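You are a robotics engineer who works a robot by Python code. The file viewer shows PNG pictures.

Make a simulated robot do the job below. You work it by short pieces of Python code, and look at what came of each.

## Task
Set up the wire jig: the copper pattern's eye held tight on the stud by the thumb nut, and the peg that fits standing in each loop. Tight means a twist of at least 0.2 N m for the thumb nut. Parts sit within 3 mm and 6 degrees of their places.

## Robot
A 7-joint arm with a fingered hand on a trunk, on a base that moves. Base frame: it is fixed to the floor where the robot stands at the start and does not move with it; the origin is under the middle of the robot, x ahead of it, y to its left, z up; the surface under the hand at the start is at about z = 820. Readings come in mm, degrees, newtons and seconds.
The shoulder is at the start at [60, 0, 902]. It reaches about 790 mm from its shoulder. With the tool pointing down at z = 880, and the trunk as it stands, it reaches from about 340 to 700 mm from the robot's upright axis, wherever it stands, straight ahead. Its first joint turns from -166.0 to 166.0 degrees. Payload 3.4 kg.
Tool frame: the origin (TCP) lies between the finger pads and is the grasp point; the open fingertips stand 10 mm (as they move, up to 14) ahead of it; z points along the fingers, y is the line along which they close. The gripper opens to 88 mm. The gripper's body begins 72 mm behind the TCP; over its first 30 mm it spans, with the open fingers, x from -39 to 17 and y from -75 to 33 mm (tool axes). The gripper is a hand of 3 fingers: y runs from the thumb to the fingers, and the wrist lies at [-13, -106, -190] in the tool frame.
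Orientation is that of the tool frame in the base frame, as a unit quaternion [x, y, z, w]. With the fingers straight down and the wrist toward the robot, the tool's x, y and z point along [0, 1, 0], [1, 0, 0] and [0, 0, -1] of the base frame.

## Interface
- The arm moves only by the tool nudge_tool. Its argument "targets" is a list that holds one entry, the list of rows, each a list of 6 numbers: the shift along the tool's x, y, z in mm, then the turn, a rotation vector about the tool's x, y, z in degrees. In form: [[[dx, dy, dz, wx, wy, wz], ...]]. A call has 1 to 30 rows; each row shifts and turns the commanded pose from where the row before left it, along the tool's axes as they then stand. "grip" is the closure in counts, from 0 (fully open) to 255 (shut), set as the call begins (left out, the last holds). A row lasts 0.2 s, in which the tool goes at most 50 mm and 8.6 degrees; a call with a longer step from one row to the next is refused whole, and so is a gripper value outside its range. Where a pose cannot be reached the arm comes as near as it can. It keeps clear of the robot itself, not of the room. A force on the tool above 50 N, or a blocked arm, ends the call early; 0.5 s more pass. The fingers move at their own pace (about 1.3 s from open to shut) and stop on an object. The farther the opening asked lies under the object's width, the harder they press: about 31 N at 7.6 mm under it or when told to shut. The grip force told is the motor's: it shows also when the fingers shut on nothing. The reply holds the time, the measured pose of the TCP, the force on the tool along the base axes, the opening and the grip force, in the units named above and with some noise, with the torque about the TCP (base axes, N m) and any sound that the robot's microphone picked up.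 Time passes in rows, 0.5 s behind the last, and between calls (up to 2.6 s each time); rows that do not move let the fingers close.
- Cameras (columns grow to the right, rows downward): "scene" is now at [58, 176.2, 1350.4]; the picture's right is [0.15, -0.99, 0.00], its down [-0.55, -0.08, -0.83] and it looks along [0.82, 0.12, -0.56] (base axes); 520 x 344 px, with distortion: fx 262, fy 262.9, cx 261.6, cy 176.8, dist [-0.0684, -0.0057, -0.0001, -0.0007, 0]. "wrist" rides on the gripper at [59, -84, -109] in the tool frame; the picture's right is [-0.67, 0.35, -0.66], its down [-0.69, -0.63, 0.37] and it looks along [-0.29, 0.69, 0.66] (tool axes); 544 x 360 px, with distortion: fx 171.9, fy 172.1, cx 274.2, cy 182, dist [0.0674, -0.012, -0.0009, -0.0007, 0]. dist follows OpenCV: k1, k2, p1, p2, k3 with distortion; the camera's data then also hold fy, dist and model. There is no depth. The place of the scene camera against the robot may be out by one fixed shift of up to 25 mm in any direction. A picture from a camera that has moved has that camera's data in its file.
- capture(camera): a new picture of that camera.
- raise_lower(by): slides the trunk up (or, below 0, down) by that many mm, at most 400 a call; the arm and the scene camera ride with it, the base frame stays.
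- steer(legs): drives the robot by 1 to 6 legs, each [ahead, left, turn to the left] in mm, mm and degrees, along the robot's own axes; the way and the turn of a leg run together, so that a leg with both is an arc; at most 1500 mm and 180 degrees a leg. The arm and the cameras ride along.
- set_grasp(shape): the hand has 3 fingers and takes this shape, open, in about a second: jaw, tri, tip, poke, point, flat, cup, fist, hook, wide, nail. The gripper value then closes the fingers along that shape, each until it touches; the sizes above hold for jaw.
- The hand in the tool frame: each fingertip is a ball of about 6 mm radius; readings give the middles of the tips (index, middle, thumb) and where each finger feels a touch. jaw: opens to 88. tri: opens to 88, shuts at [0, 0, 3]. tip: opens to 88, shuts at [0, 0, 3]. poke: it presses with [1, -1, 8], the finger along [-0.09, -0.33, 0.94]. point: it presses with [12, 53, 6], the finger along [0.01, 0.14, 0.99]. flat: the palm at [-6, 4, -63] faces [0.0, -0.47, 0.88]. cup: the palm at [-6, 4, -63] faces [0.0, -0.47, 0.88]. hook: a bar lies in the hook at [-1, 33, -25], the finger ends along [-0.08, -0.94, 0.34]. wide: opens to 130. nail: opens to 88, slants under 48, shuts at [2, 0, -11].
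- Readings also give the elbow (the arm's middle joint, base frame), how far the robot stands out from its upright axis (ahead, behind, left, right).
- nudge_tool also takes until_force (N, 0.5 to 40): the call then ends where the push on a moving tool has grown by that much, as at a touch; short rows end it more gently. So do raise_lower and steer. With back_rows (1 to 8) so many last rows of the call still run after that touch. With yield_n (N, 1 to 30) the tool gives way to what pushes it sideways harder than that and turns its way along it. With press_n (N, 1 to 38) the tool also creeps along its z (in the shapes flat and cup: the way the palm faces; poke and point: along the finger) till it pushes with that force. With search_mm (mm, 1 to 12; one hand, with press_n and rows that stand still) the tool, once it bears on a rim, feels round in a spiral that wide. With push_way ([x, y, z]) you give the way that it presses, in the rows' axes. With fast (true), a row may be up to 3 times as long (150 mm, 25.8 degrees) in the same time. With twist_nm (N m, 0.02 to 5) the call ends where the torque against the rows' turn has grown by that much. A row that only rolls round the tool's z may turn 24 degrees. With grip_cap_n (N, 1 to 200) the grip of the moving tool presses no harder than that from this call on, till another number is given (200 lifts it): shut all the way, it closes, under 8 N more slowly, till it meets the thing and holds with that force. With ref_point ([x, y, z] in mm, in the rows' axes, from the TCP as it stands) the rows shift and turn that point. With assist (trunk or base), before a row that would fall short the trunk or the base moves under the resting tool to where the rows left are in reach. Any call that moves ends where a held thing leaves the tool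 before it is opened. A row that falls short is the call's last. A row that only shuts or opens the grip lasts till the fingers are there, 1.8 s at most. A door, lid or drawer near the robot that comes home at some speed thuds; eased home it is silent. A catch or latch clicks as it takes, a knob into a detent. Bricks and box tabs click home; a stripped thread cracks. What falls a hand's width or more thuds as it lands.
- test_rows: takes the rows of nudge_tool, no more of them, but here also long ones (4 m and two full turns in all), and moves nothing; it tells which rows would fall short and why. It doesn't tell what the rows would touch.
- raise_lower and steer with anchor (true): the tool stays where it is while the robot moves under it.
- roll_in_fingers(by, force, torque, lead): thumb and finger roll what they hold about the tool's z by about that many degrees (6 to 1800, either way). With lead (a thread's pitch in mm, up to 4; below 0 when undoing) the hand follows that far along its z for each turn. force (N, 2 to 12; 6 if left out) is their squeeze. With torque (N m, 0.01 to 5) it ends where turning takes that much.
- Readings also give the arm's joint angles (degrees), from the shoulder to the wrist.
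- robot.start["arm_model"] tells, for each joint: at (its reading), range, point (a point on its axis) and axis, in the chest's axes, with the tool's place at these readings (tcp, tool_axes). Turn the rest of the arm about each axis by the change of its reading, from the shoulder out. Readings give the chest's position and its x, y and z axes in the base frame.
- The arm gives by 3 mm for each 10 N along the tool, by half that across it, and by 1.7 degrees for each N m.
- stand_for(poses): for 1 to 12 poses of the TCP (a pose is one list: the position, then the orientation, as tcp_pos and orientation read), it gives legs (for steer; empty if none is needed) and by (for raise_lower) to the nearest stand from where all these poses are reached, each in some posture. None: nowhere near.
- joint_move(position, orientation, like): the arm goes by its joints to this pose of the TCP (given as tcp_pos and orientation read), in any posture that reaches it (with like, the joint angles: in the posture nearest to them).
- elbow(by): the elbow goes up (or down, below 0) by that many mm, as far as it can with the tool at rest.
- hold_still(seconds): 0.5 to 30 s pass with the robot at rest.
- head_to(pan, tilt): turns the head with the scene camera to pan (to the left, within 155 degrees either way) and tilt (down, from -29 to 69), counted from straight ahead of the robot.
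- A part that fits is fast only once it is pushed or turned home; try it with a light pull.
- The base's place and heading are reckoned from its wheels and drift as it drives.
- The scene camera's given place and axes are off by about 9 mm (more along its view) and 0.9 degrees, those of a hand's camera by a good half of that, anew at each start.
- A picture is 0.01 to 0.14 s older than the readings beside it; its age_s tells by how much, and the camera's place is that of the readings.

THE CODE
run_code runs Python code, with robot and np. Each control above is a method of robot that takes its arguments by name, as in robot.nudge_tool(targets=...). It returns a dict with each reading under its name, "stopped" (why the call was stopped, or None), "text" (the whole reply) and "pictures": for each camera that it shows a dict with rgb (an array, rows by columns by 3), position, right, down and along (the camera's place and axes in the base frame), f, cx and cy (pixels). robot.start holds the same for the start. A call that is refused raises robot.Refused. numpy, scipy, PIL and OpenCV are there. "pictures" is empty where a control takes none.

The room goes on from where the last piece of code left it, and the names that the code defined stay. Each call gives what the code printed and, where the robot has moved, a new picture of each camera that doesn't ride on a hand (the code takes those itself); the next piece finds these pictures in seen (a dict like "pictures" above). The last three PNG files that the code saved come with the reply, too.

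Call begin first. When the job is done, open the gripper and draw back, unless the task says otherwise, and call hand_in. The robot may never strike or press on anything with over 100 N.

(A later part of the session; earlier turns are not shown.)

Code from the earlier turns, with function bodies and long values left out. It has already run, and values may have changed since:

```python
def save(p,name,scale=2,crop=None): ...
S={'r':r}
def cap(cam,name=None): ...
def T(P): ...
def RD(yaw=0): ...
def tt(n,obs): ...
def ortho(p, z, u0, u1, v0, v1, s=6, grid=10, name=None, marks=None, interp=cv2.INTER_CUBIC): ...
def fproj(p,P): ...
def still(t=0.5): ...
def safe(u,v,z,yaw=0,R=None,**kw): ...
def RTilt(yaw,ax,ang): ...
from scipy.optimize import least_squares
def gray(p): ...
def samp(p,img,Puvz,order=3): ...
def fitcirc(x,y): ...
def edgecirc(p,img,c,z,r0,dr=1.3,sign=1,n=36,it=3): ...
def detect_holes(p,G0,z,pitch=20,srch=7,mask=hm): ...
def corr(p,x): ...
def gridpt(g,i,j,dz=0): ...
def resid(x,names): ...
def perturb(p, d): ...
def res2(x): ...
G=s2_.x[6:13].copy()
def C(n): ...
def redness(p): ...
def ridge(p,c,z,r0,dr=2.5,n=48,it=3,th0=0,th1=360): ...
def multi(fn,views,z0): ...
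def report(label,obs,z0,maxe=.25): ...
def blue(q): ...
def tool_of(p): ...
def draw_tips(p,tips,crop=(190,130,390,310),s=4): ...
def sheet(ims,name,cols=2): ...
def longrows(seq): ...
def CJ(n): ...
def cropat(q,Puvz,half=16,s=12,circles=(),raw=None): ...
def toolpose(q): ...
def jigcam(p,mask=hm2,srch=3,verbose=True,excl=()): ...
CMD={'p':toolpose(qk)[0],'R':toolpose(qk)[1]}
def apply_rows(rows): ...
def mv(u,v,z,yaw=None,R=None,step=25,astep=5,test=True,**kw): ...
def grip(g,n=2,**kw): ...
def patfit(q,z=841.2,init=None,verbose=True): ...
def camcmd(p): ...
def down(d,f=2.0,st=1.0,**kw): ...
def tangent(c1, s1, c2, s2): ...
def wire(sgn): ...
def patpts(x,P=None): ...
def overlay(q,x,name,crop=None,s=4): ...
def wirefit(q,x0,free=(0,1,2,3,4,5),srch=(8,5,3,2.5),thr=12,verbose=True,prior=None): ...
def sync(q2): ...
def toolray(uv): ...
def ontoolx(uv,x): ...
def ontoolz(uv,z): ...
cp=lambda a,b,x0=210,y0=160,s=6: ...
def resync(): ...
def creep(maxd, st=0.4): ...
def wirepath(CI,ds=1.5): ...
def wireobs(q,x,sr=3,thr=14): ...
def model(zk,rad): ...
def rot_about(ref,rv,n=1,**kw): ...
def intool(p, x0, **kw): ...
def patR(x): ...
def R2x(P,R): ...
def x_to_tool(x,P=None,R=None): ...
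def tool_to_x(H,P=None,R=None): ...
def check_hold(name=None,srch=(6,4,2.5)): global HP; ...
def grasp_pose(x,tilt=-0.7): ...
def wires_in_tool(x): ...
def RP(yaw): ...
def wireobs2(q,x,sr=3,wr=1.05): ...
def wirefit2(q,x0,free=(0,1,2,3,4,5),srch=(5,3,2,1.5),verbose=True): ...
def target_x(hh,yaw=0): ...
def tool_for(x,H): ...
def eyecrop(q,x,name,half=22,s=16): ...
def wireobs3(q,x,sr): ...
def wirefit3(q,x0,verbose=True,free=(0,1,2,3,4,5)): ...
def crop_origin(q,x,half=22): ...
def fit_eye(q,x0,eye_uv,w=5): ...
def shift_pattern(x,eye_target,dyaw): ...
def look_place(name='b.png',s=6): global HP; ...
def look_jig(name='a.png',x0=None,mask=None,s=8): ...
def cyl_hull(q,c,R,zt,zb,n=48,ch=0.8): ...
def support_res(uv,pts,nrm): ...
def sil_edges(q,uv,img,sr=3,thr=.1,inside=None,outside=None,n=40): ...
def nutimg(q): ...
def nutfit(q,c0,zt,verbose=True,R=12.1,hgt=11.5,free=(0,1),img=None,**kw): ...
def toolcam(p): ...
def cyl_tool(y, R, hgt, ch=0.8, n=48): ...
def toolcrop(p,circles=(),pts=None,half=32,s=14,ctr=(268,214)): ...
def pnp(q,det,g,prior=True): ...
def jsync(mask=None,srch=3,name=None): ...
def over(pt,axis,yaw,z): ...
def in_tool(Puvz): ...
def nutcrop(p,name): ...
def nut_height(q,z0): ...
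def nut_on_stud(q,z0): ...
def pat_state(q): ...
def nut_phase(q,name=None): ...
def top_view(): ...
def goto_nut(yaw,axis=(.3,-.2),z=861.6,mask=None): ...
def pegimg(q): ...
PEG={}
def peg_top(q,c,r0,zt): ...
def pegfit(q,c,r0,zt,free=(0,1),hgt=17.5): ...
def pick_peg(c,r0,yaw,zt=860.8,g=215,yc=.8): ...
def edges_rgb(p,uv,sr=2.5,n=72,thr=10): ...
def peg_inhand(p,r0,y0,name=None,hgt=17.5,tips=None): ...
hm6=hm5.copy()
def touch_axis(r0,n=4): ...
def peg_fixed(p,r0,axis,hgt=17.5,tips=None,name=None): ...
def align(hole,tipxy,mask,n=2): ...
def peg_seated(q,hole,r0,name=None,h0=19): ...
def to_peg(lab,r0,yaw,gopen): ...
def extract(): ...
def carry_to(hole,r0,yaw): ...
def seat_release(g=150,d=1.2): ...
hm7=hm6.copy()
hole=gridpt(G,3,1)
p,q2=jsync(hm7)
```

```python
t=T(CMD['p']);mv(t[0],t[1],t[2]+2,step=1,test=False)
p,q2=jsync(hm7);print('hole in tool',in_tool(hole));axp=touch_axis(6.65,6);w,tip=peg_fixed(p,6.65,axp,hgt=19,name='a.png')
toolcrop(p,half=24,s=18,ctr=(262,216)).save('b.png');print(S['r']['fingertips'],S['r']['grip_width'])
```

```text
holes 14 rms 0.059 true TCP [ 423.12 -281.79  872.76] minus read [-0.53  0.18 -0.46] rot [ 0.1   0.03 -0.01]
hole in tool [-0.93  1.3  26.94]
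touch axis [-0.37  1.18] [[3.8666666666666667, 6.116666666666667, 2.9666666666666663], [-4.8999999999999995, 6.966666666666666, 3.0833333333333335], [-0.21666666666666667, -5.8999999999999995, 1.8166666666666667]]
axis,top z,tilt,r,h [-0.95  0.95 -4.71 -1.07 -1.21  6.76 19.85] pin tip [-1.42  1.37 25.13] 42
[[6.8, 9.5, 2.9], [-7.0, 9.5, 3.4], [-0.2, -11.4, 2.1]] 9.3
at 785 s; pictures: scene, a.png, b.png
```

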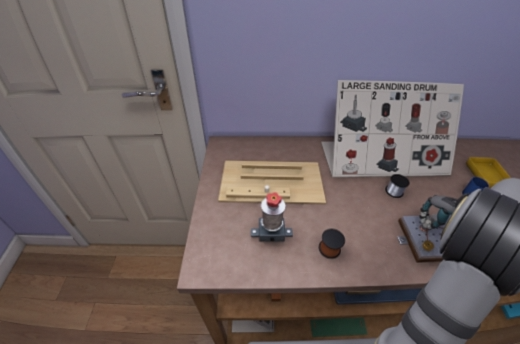

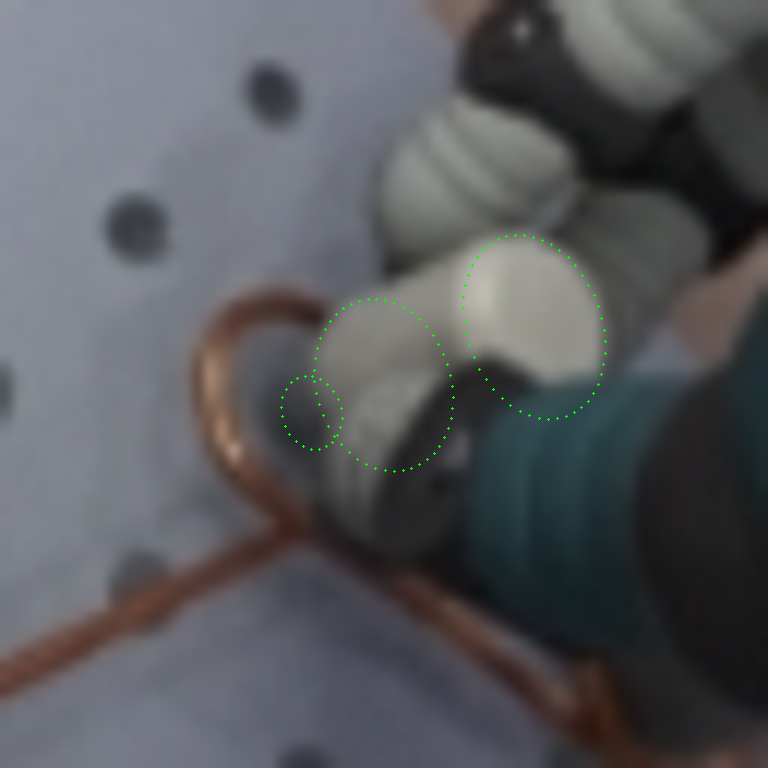

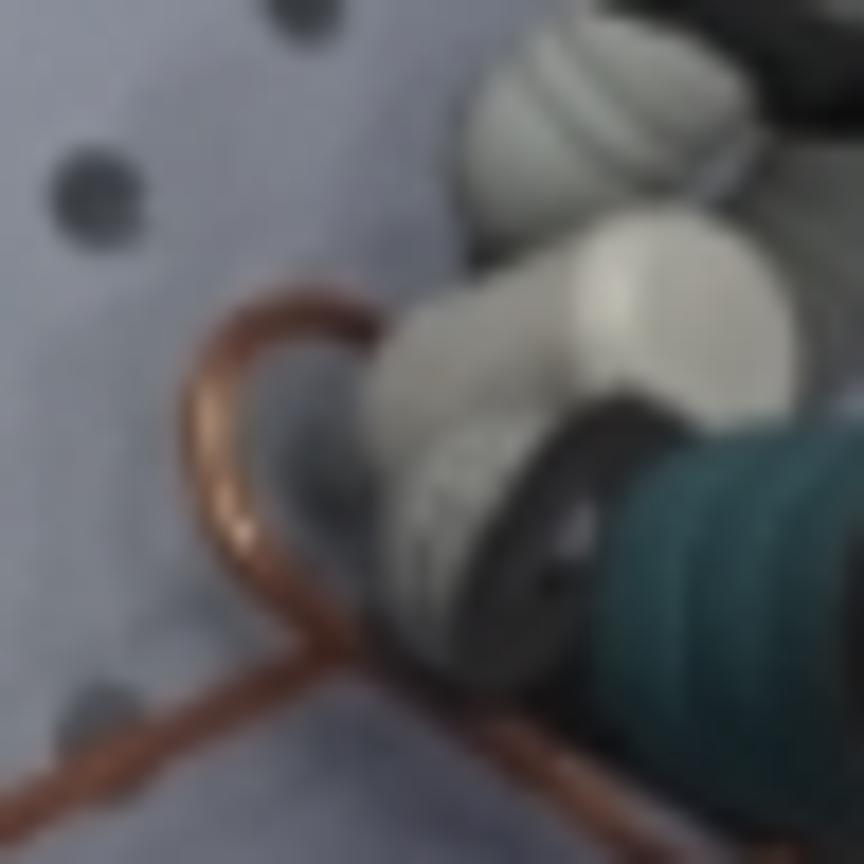

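```python
r=down(14,f=2.5,st=.5)
p,q2=jsync(hm7);print('hole in tool',in_tool(hole),T(CMD['p']));print(still()['mean force'])
toolcrop(p,half=30,s=14,ctr=(262,216)).save('a.png')
```

```text
stop: stopped in row 9: the force on the tool changed by as much as was asked; the commanded pose now lies on the row's line, as far along as the tool got
T [ 423.08 -281.47  870.5 ] cmd [ 423.09 -281.8   869.26] F [0.4, 0.6, 1.1] touch [[3.8, 6.0, 3.5], [-5.7, 7.1, 3.0], [-0.4, -5.0, 3.0]]
holes 14 rms 0.064 true TCP [ 422.52 -281.16  870.59] minus read [-0.96 -0.41 -0.51] rot [0.18 0.03 0.05]
hole in tool [-1.72  1.74 24.76] [ 422.52 -281.16  870.59]
[0.15, 0.21, 1.63]
at 788 s; pictures: scene, a.png
```

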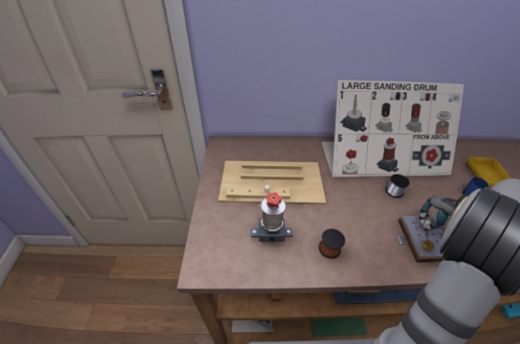

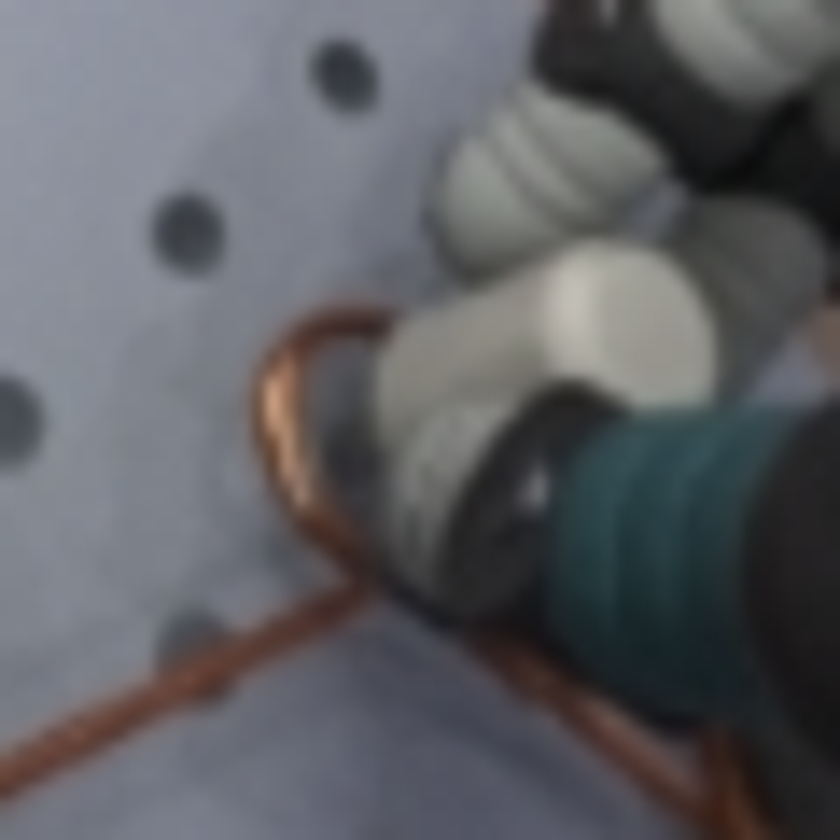

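```python
def avgcap(n=6):
    ps=[cap('wrist') for i in range(n)];p=dict(ps[-1]);p['rgb']=np.mean([np.asarray(x['rgb']).astype(float) for x in ps],0);return p
def enh(p,ctr,half,s,lo=40,hi=140,pts=None):
    q=dict(p);q['rgb']=np.clip((np.asarray(p['rgb']).astype(float)-lo)/(hi-lo)*255,0,255)
    return toolcrop(q,pts=pts,half=half,s=s,ctr=ctr)
pa=avgcap(8);h=in_tool(hole);an=np.linspace(0,2*np.pi,40,endpoint=False)
ring=np.c_[h[0]+3*np.cos(an),h[1]+3*np.sin(an),np.full(40,h[2])]
c=fproj(toolcam(pa),h[None])[0];print(c)
sheet([enh(pa,(int(c[0])+2,int(c[1])),14,22),enh(pa,(int(c[0])+2,int(c[1])),14,22,pts=ring)],'a.png')
axp=touch_axis(6.65,8);w,tip=peg_fixed(pa,6.65,axp,hgt=19,name='b.png')
```

```text
[257.63 217.87]
touch axis [-0.28  1.31] [[4.074999999999999, 6.15, 3.1250000000000004], [-5.2625, 6.862499999999999, 3.1], [0.037500000000000006, -5.8125, 2.9625]]
axis,top z,tilt,r,h [-0.71  1.07 -6.07 -2.03  1.51  6.5  20.5 ] pin tip [-0.14  1.84 24.41] 40
at 792 s; pictures: scene, a.png, b.png
```

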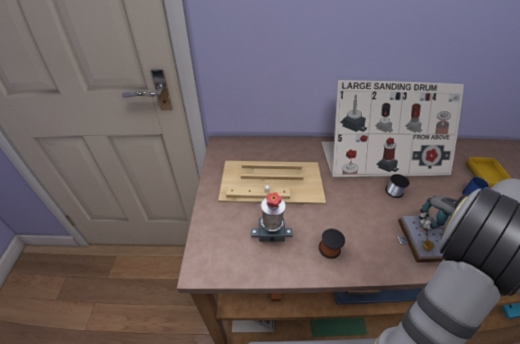

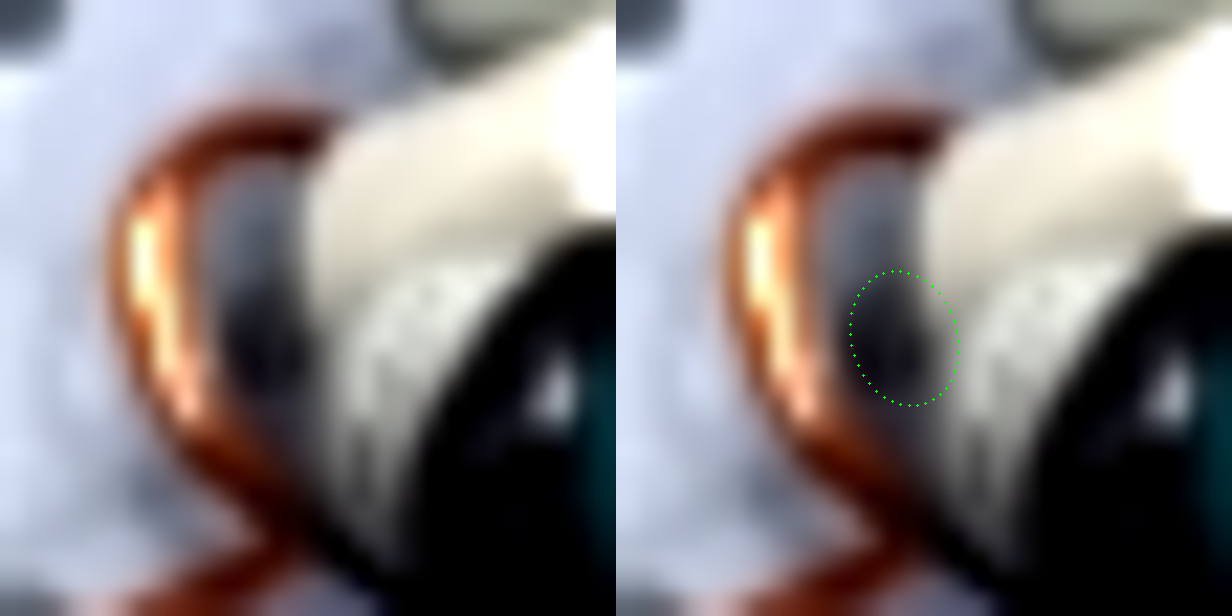

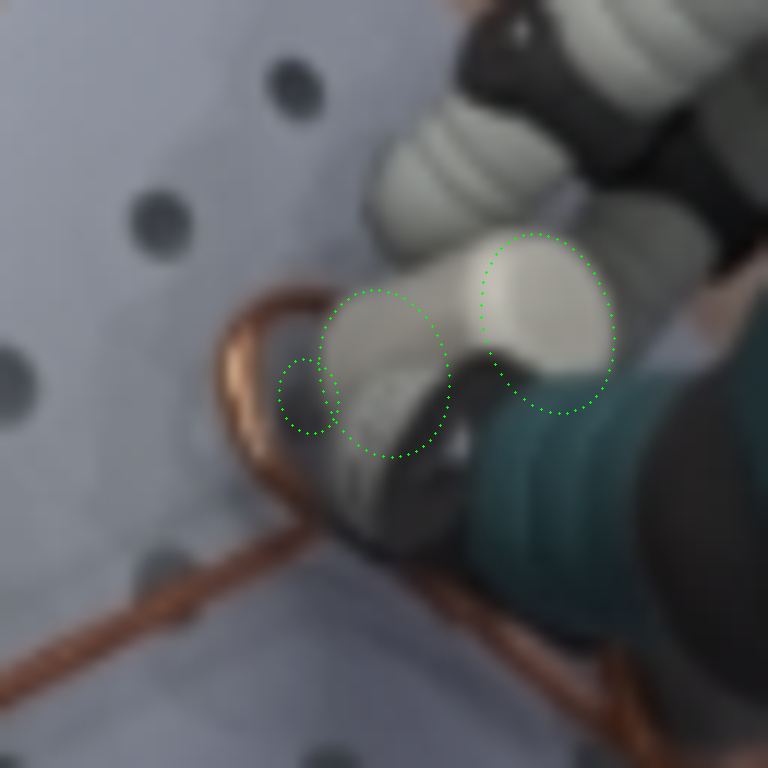

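```python
t=T(CMD['p']);mv(t[0],t[1],t[2]+18,step=3,test=False);still()
pa=avgcap(10)
axp=touch_axis(6.65,8);w,tip=peg_fixed(pa,6.65,axp,hgt=19,name='b.png')
an=np.linspace(0,2*np.pi,40,endpoint=False)
ring=np.c_[tip[0]+3*np.cos(an),tip[1]+3*np.sin(an),np.full(40,tip[2])]
sheet([enh(pa,(260,216),14,22,50,160),enh(pa,(260,216),14,22,50,160,pts=ring)],'a.png')
```

```text
touch axis [-0.16  1.47] [[4.125, 6.0375, 3.4124999999999996], [-4.825, 7.15, 2.8500000000000005], [0.03749999999999999, -5.425000000000001, 3.2625]]
axis,top z,tilt,r,h [-1.26  1.18 -4.85 -0.66  0.26  6.78 20.27] pin tip [-1.16  1.44 25.42] 37
at 798 s; pictures: scene, b.png, a.png
```

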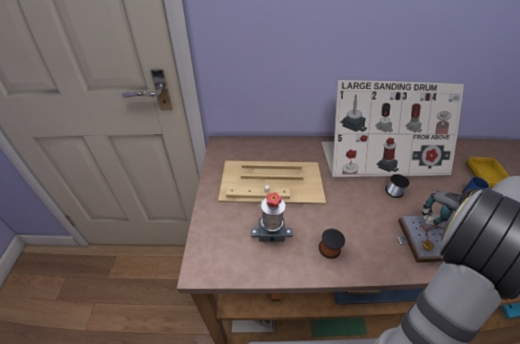

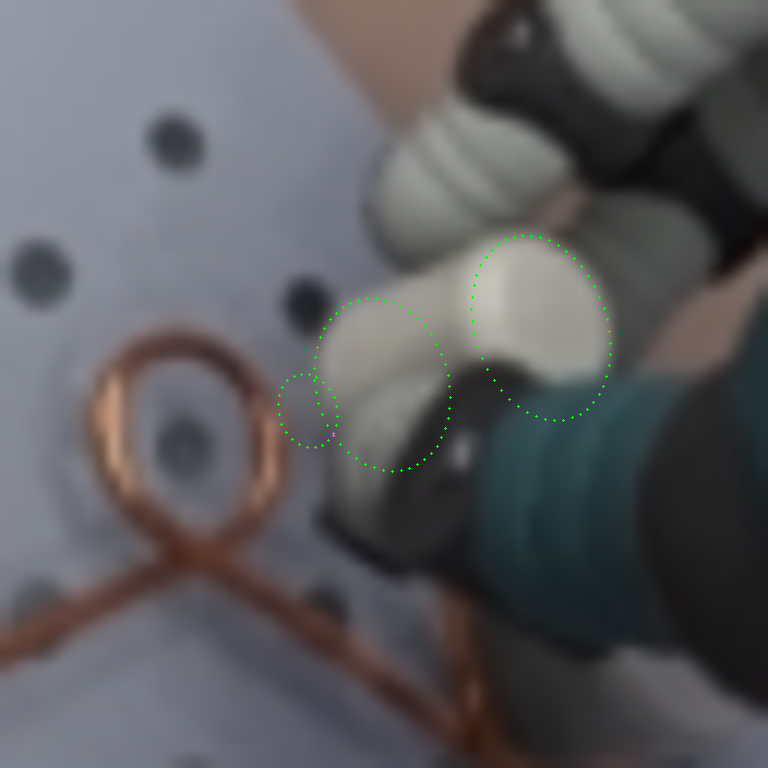

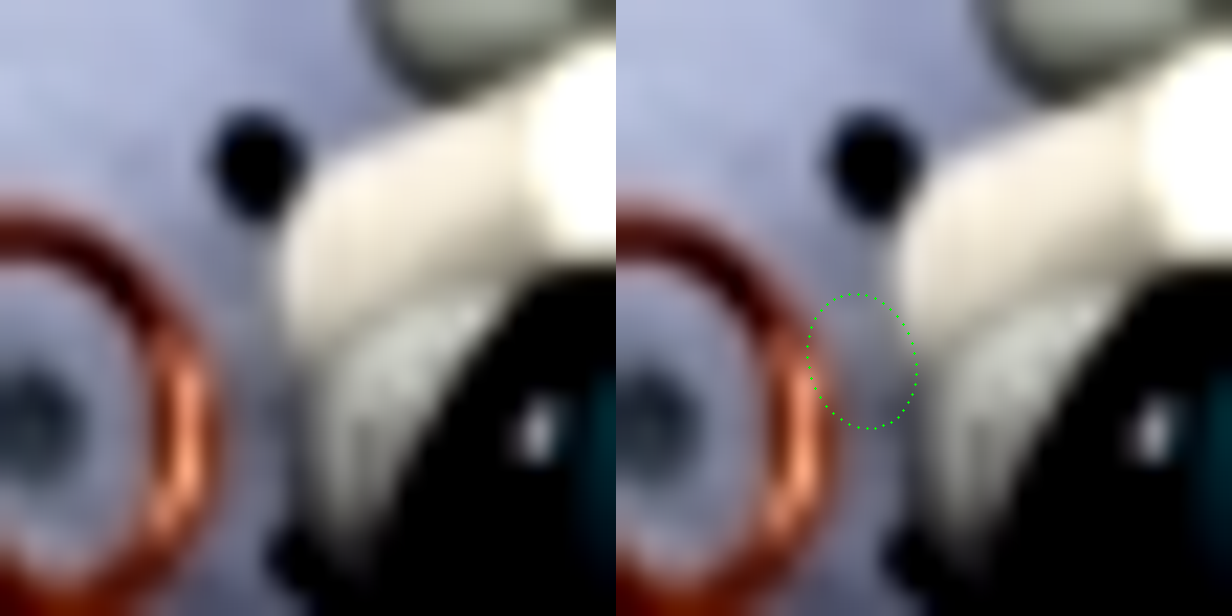

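```python
t0=T(CMD['p']);mv(t0[0],t0[1],903,step=5,test=False);fr=[]
for du,dv in [(0,0),(12,0),(24,0),(36,0),(48,8),(60,20),(60,40)]:
    mv(t0[0]+du,t0[1]+dv,903,step=6,test=False);still();fr.append(avgcap(3))
A=np.array([f['rgb'] for f in fr]);sd=A.std(0).mean(2)
pv=dict(fr[0]);pv['rgb']=np.repeat(np.clip(sd*12,0,255)[...,None],3,2)
sheet([enh(fr[-1],(260,216),14,22,50,160,pts=ring),toolcrop(pv,pts=ring,half=14,s=22,ctr=(260,216))],'a.png')
sheet([enh(f,(260,216),14,8,50,160) for f in fr],'b.png')
```

```text
at 810 s; pictures: scene, a.png, b.png
```

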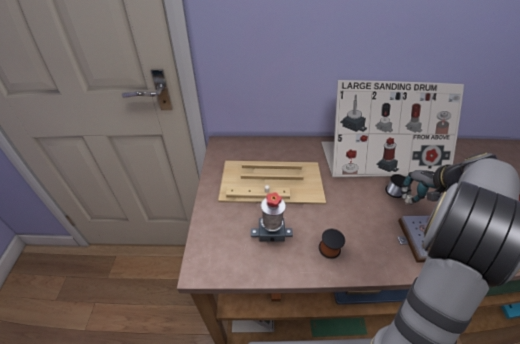

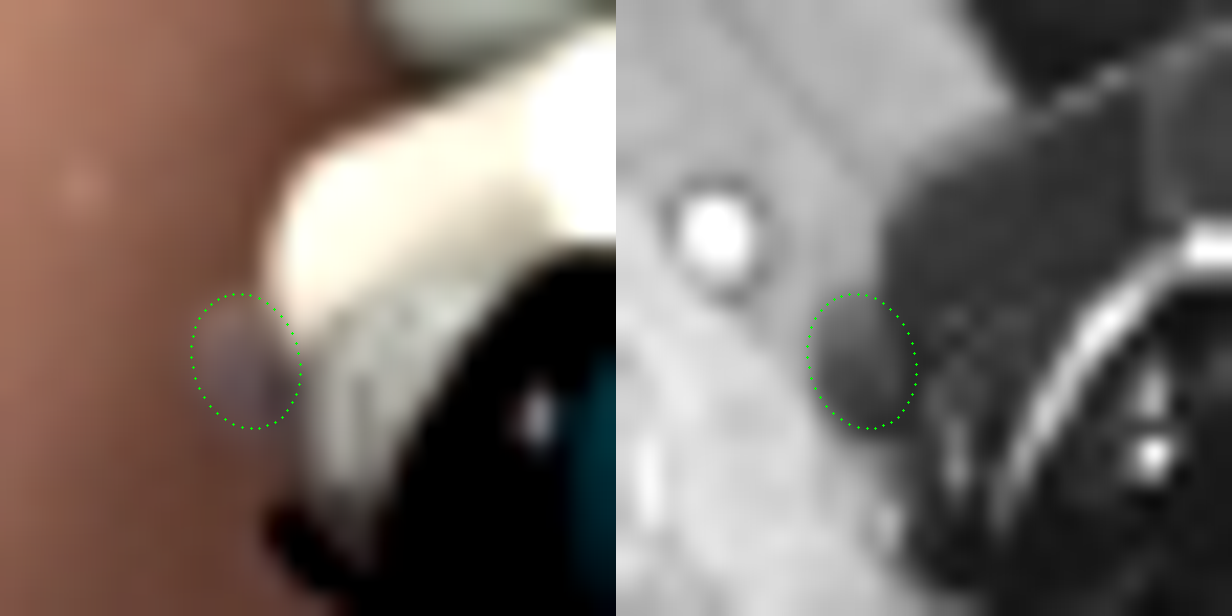

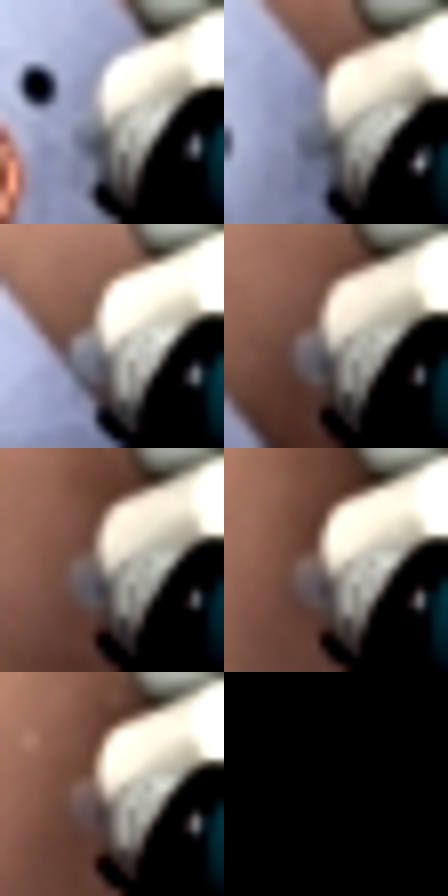

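```python
from scipy import ndimage as ndi
def pinfit(f,x0,z=24.8,r=2.9,name=None):
    q=toolcam(f);I=np.asarray(f['rgb']).astype(float)
    ch=(I[...,0]-I[...,2])/(I.sum(2)+1)*3
    an=np.linspace(0,2*np.pi,36,endpoint=False)
    def hull(x):
        return fproj(q,np.r_[np.c_[x[0]+r*np.cos(an),x[1]+r*np.sin(an),np.full(36,z)],np.c_[x[0]+r*np.cos(an),x[1]+r*np.sin(an),np.full(36,z-8)]])
    x=np.array(x0,float)
    for it in range(3):
        c=fproj(q,np.array([[x[0],x[1],z]]))[0];pts=[];nr=[]
        for a in np.radians(np.arange(95,266,12)):
            d=np.array([np.cos(a),np.sin(a)]);s=np.arange(0,6.5,.1);P=c+s[:,None]*d
            v=ndi.map_coordinates(ch,[P[:,1],P[:,0]],order=1);lo,hi=v[:8].mean(),v[-10:].mean()
            k=np.argmax(v>(lo+hi)/2);pts.append(P[k])
        pts=np.array(pts)
        from scipy.spatial import ConvexHull
        def res(x):
            H=ConvexHull(hull(x)).equations;return (pts@H[:,:2].T+H[:,2]).max(1)
        s=least_squares(res,x,loss='soft_l1',f_scale=.2);x=s.x
    if name:
        pv=dict(f);pv['rgb']=np.repeat(np.clip(ch*600+60,0,255)[...,None],3,2);toolcrop(pv,pts=hull(x)[:36],half=12,s=24,ctr=(260,216)).save(name)
    return x,np.round(s.fun,1)
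for f in fr[3:]: print(pinfit(f,[-1,1],name='a.png'))
for rr in [2.6,3.1]: print(rr,pinfit(fr[4],[-1,1],r=rr))
```

```text
Traceback (most recent call last):
  File "code109", line 23, in <module>
    for f in fr[3:]: print(pinfit(f,[-1,1],name='a.png'))
                           ~~~~~~^^^^^^^^^^^^^^^^^^^^^^^
  File "code109", line 21, in pinfit
    pv=dict(f);pv['rgb']=np.repeat(np.clip(ch*600+60,0,255)[...,None],3,2);toolcrop(pv,pts=hull(x)[:36],half=12,s=24,ctr=(260,216)).save(name)
                                                                           ~~~~~~~~^^^^^^^^^^^^^^^^^^^^^^^^^^^^^^^^^^^^^^^^^^^^^^^^
  File "code68", line 16, in toolcrop
    for a in (fproj(q,pts)+.5-[x0,y0])*s: d.ellipse([a[0]-1,a[1]-1,a[0]+1,a[1]+1],fill=(0,255,0))
              ~~~~~^^^^^^^
  File "code10", line 26, in fproj
    c=(np.atleast_2d(P)-p['position'])@Rc(p)
       ~~~~~~~~~~~~~~~~^~~~~~~~~~~~~~
ValueError: operands could not be broadcast together with shapes (36,2) (3,)
at 810 s; pictures: none, as the robot has not moved
```

```python
for f in fr[3:]: print(pinfit(f,[-1,1]))
for rr in [2.6,3.1]: print(rr,pinfit(fr[4],[-1,1],r=rr))
x,_=pinfit(fr[4],[-1,1]);I=fr[4]['rgb'];ch=(I[...,0]-I[...,2])/(I.sum(2)+1)*3
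pv=dict(fr[4]);pv['rgb']=np.repeat(np.clip(ch*600+60,0,255)[...,None],3,2)
toolcrop(pv,pts=np.c_[x[0]+2.9*np.cos(an),x[1]+2.9*np.sin(an),np.full(40,24.8)],half=12,s=24,ctr=(260,216)).save('a.png')
```

```text
(array([-0.94,  0.37]), array([-0. , -0. ,  0. ,  0.1,  0.1,  0. ,  0. , -0. ,  0. , -0.1, -0.1, -0.1, -0. ,  0. ,  0.2]))
(array([-1.13,  0.47]), array([-0.,  0.,  0., -0., -0.,  0.,  0., -0.,  0.,  0.,  0., -0., -0.,  0.,  0.]))
(array([-1.18,  0.33]), array([-0.1, -0. ,  0. ,  0. ,  0. , -0. ,  0.1,  0.1,  0. , -0.1, -0.1, -0. , -0. ,  0. ,  0. ]))
(array([-1.27,  0.52]), array([-0.1, -0. , -0.1, -0. ,  0.1,  0.1,  0. ,  0. , -0. , -0. ,  0. ,  0. , -0. , -0.1, -0. ]))
2.6 (array([-0.78,  0.23]), array([ 0.2,  0.1,  0. ,  0. ,  0. , -0. , -0. , -0.1, -0. , -0. , -0. , -0. ,  0. ,  0.1,  0.2]))
3.1 (array([-1.37,  0.64]), array([-0.2, -0.1, -0. , -0.1,  0. ,  0.1,  0.1,  0. ,  0.1,  0.1,  0. , -0. , -0.1, -0.1, -0.2]))
at 810 s; pictures: a.png
```

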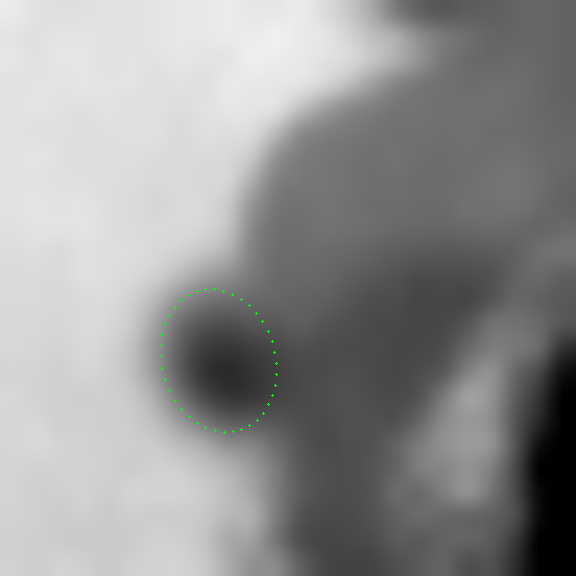

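```python
tipxy=np.array([-1.0,.5])
t,R=over(hole,tipxy,10,903);mv(*t,R=R,step=10)
t,R=over(hole,tipxy,10,880);mv(*t,R=R,step=5)
p,q2=jsync(hm7);t,R=over(hole,tipxy,10,873);mv(*t,R=R,step=1.5,test=False)
p,q2=jsync(hm7);print(in_tool(hole))
```

```text
holes 14 rms 0.064 true TCP [ 424.13 -282.83  879.28] minus read [-0.18  0.75  0.52] rot [0.06 0.08 0.14]
holes 15 rms 0.069 true TCP [ 424.15 -281.75  873.33] minus read [-0.04  0.68 -1.08] rot [ 0.08  0.07 -0.01]
[-0.77  0.12 27.52]
at 816 s; pictures: scene
```

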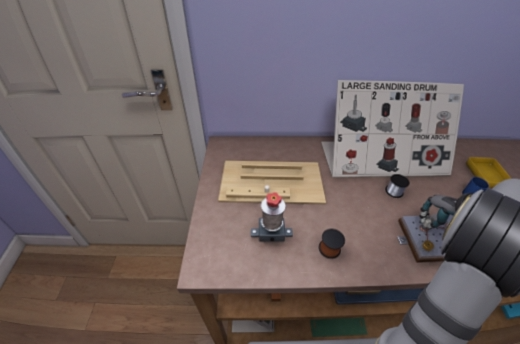

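```python
r=down(15,f=2.5,st=.5)
p,q2=jsync(hm7);print('hole in tool',in_tool(hole),T(CMD['p']));print(still()['mean force'])
toolcrop(p,half=30,s=14,ctr=(262,216)).save('a.png')
```

```text
T [ 423.69 -281.49  860.6 ] cmd [ 424.13 -281.78  858.33] F [-0.9, 0.5, 2.1] touch [[4.1, 5.3, 1.2], [-4.6, 5.9, 1.9], [0.0, -6.1, 2.0]]
holes 11 rms 0.054 true TCP [ 424.02 -281.47  859.14] minus read [ 0.13 -0.86 -0.48] rot [ 0.04  0.13 -0.01]
hole in tool [-1.09  0.19 13.33] [ 424.02 -281.47  859.14]
[-1.0, -0.33, 2.7]
at 823 s; pictures: scene, a.png
```

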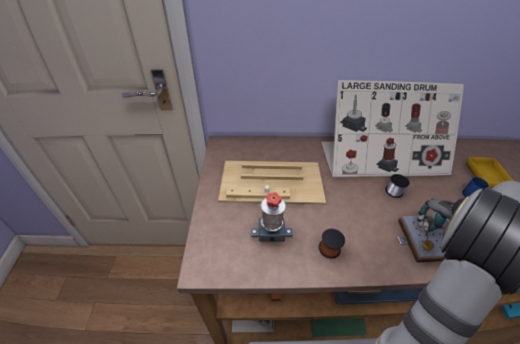

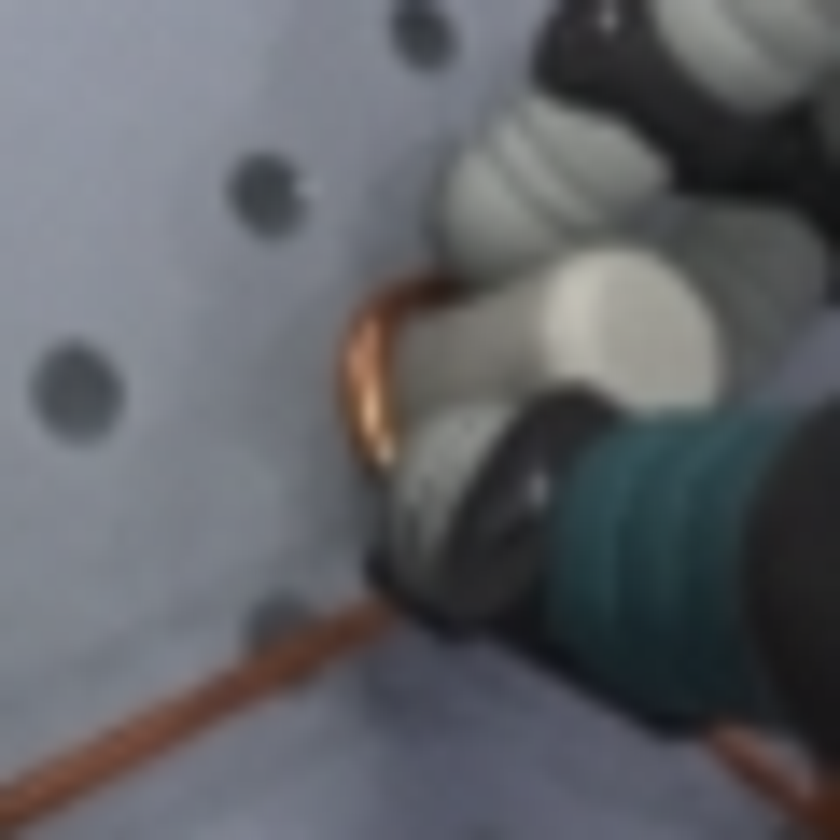

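```python
p,q2=seat_release(g=180,d=.3)
peg_seated(q2,hole,6.65,'a.png');save(p,'b.png',2.5)
```

```text
T [ 423.42 -281.33  860.4 ] cmd [ 424.02 -281.47  858.84] F [-1.0, -0.4, 2.7] touch [[3.4, 6.2, 3.1], [-5.8, 6.8, 2.4], [0.1, -5.7, 2.2]]
[-0.43, -0.35, 2.94] [[3.5, 6.1, 3.1], [-4.7, 6.0, 2.0], [-0.2, -5.8, 2.2]]
holes 12 rms 0.055 true TCP [ 423.99 -281.26  859.1 ] minus read [-0.06 -0.78 -0.43] rot [0.04 0.1  0.03]
27.2 None
holes 15 rms 0.062 true TCP [ 424.   -281.2   901.61] minus read [-0.62  1.34  0.34] rot [ 0.03  0.1  -0.12]
peg top over plate 19.27 39
at 830 s; pictures: scene, a.png, b.png
```

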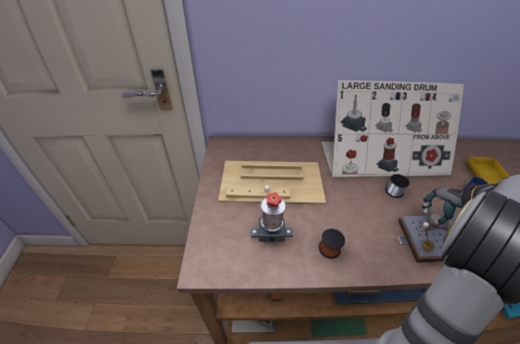

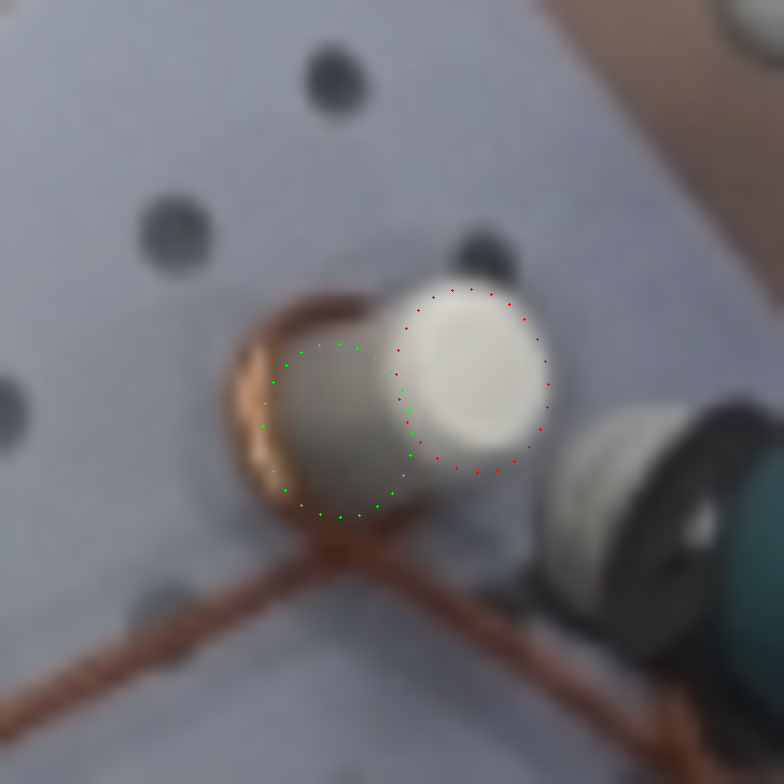

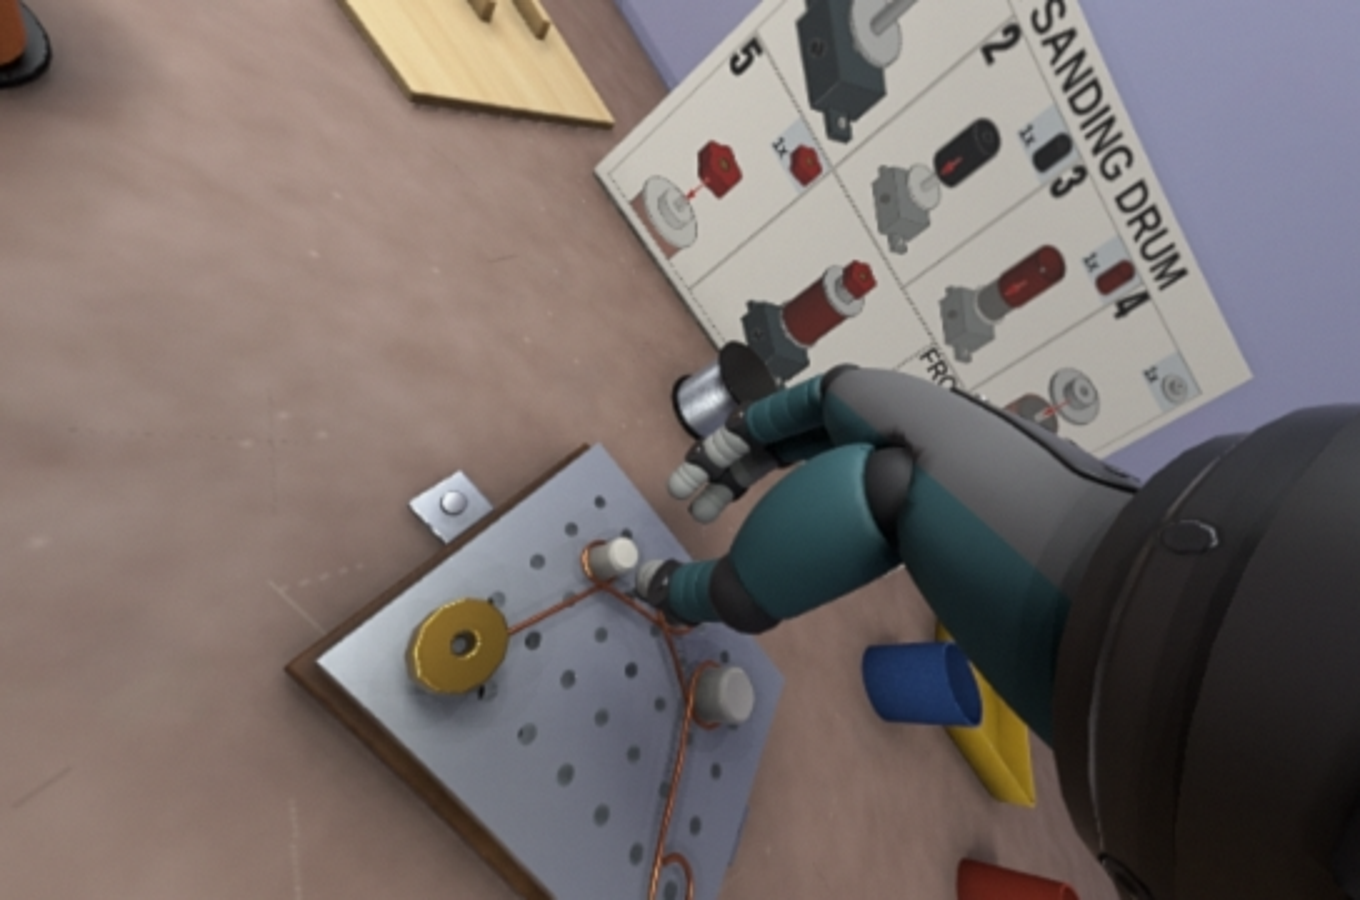

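```python
y=to_peg('p3',6.65,-35,160);print(y);save(cap('wrist'),'a.png',2.5)
```

```text
peg [564.8  138.68 861.  ] 45 med 0.22
[564.63 138.36 878.  ] [564.55 138.62 877.78] [[7.2, 21.6, 3.0], [-7.0, 23.9, 3.4], [-0.3, -22.7, 2.8]]
peg [564.55 138.75 861.  ] 56 med 0.15
[564.55 138.75 861.  ]
at 841 s; pictures: scene, b.png, a.png
```

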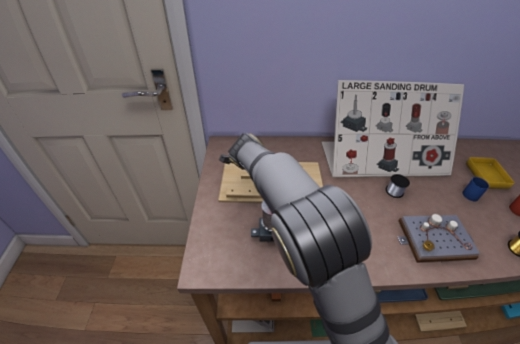

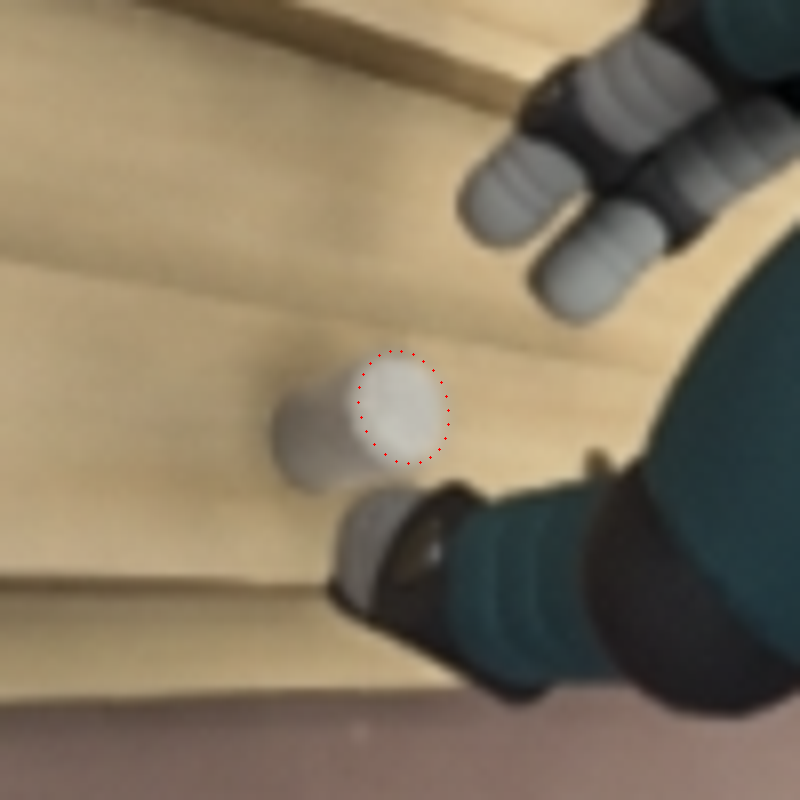

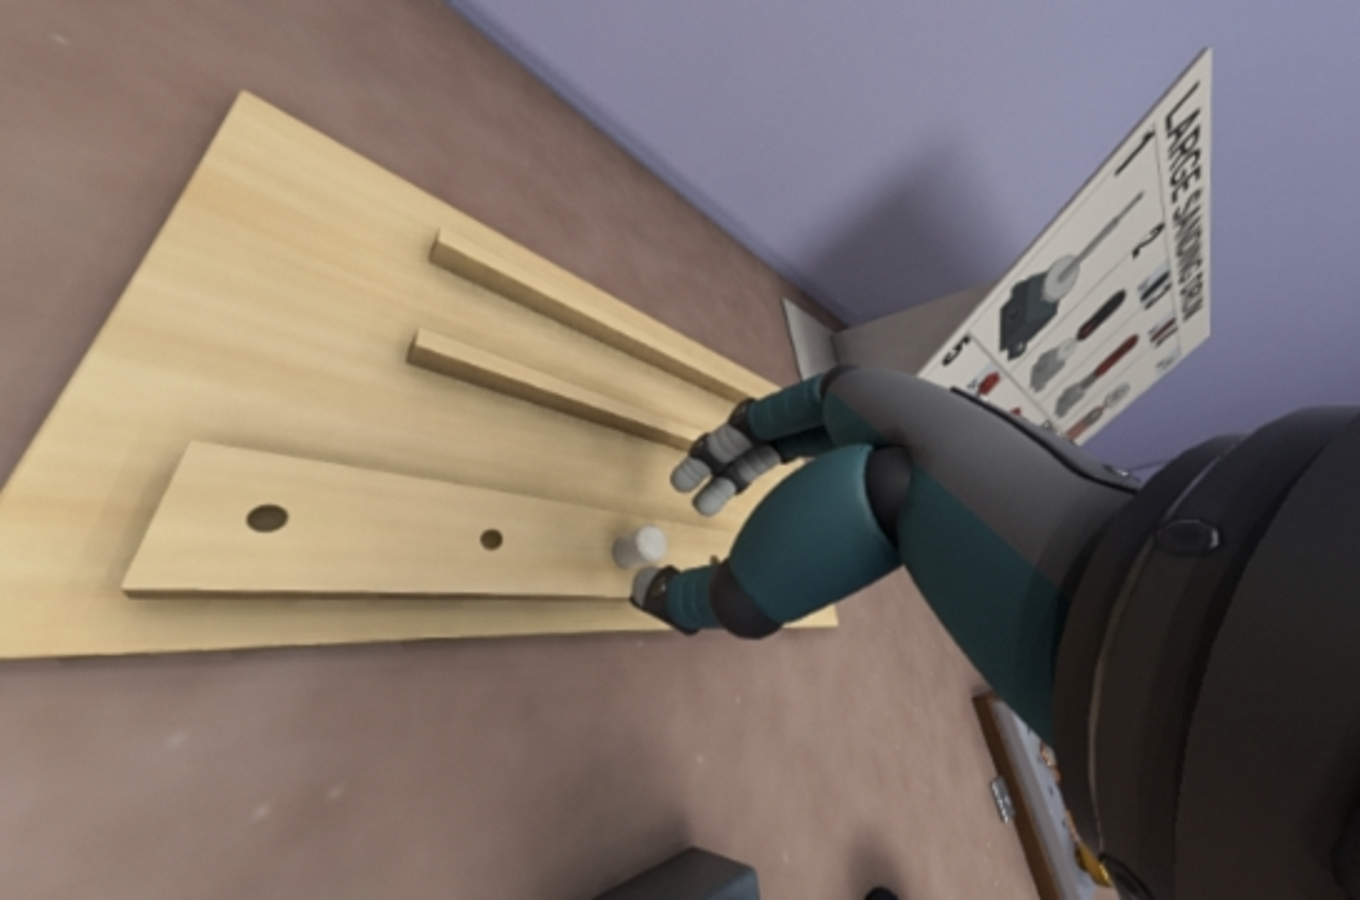

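```python
r=pick_peg(y[:2],6.65,-35,zt=860.2,g=240,yc=1.4)
```

```text
T [564.74 138.44 858.  ] cmd [563.4  139.56 857.5 ] F [-0.7, 0.3, 0.1] touch None
peg [565.01 138.43 860.2 ] 42 med 0.13
top in tool [ 0.    1.96 -2.7 ] None
7.7 6.0 [[4.1, 7.0, 4.8], [-3.5, 7.2, 3.3], [-0.3, -5.9, 2.0]] [[7.1, 10.5, 4.2], [-7.8, 8.6, 3.0], [0.0, -9.5, 2.0]] [0.04, -0.28, 0.29]
at 849 s; pictures: scene, a.png
```

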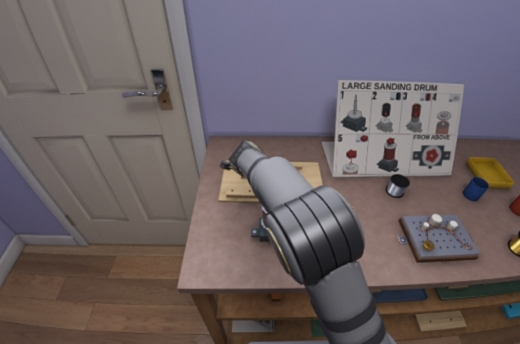

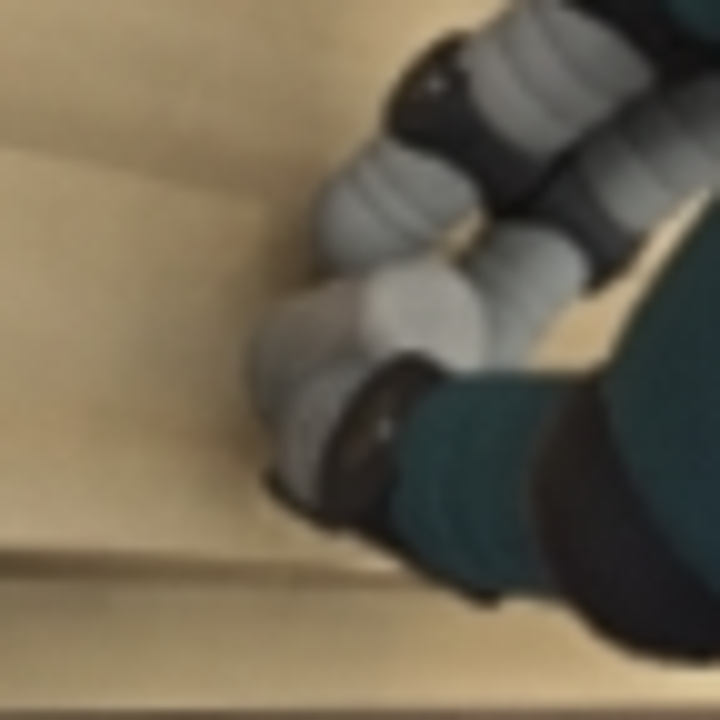

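```python
extract()
```

```text
4 [-0.4, 0.5, -0.4] 7.7 6.2 [[3.8, 7.5, 3.7], [-3.8, 6.9, 2.1], [0.4, -4.7, 2.4]]
22 [-0.7, 0.2, -0.4] 7.7 6.2 [[4.0, 7.0, 3.4], [-3.6, 7.5, 3.3], [0.1, -5.9, 1.8]]
at 852 s; pictures: scene, b.png
```

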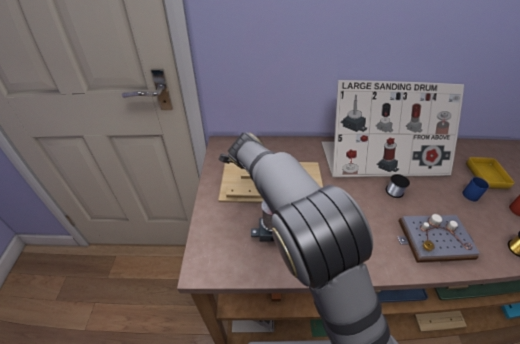

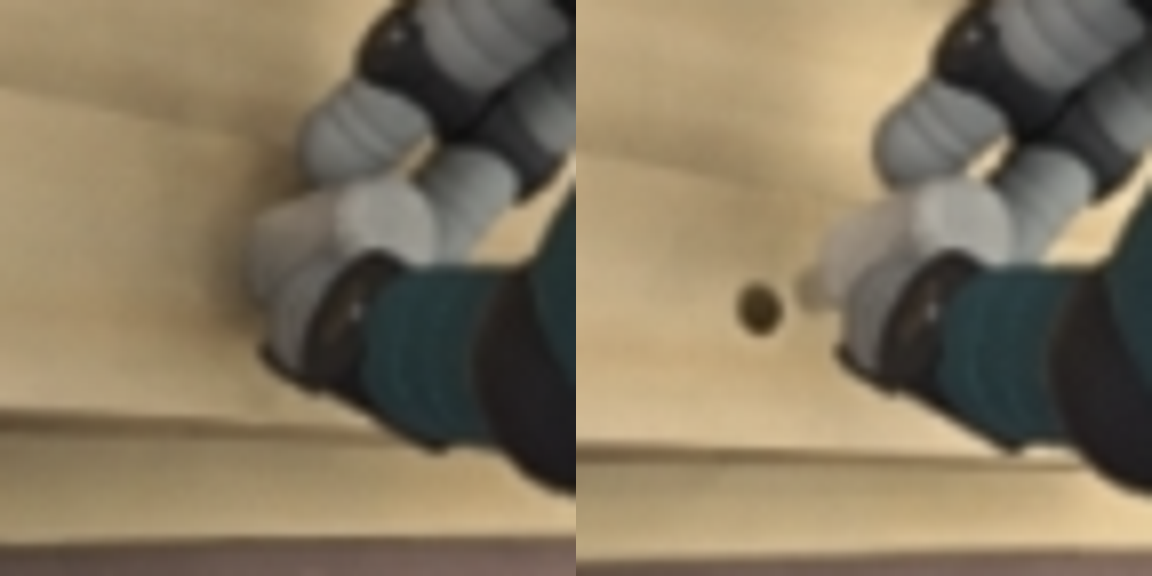

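```python
hole=gridpt(G,0,6);print(hole)
t=T(CMD['p']);mv(t[0],t[1],985,step=12);mv(560,0,985,5,step=18,astep=3);r=mv(484,-243,935,10,step=18,astep=3);print(r['grip_width'],r.get('touch'))
mv(472,-270,905,10,step=8);still();pa=avgcap(8)
axp=touch_axis(6.65,6);w,tip=peg_fixed(pa,6.65,axp,hgt=19,name='b.png')
for z in [25,26,27]: print(z,pinfit(pa,tip[:2],z=z))
```

```text
[ 364.68 -382.72  845.87]
7.8 [[3.3, 6.5, 3.1], [-4.3, 5.5, 3.6], [-0.2, -5.9, 2.4]]
touch axis [0.06 1.2 ] [[4.099999999999999, 6.933333333333333, 3.116666666666667], [-4.050000000000001, 6.0, 3.116666666666667], [0.10000000000000002, -5.516666666666666, 1.9666666666666668]]
axis,top z,tilt,r,h [-0.1   1.07 -2.96 -2.87 -0.04  6.81 19.7 ] pin tip [-0.12  2.28 26.71] 42
25 (array([-0.06, -0.48]), array([ 0. , -0. , -0.1, -0. , -0. ,  0. ,  0.1,  0. ,  0.1,  0. , -0. , -0. , -0.1, -0. , -0. ]))
26 (array([-0.5 ,  0.14]), array([ 0. , -0.1, -0. , -0. , -0. , -0. ,  0.1,  0.1,  0. ,  0. ,  0. , -0. , -0. , -0. , -0. ]))
27 (array([-0.91,  0.77]), array([ 0.1, -0. , -0. , -0. , -0. , -0. ,  0.1, -0. ,  0. ,  0. ,  0. , -0. , -0. ,  0. ,  0. ]))
at 866 s; pictures: scene, b.png
```

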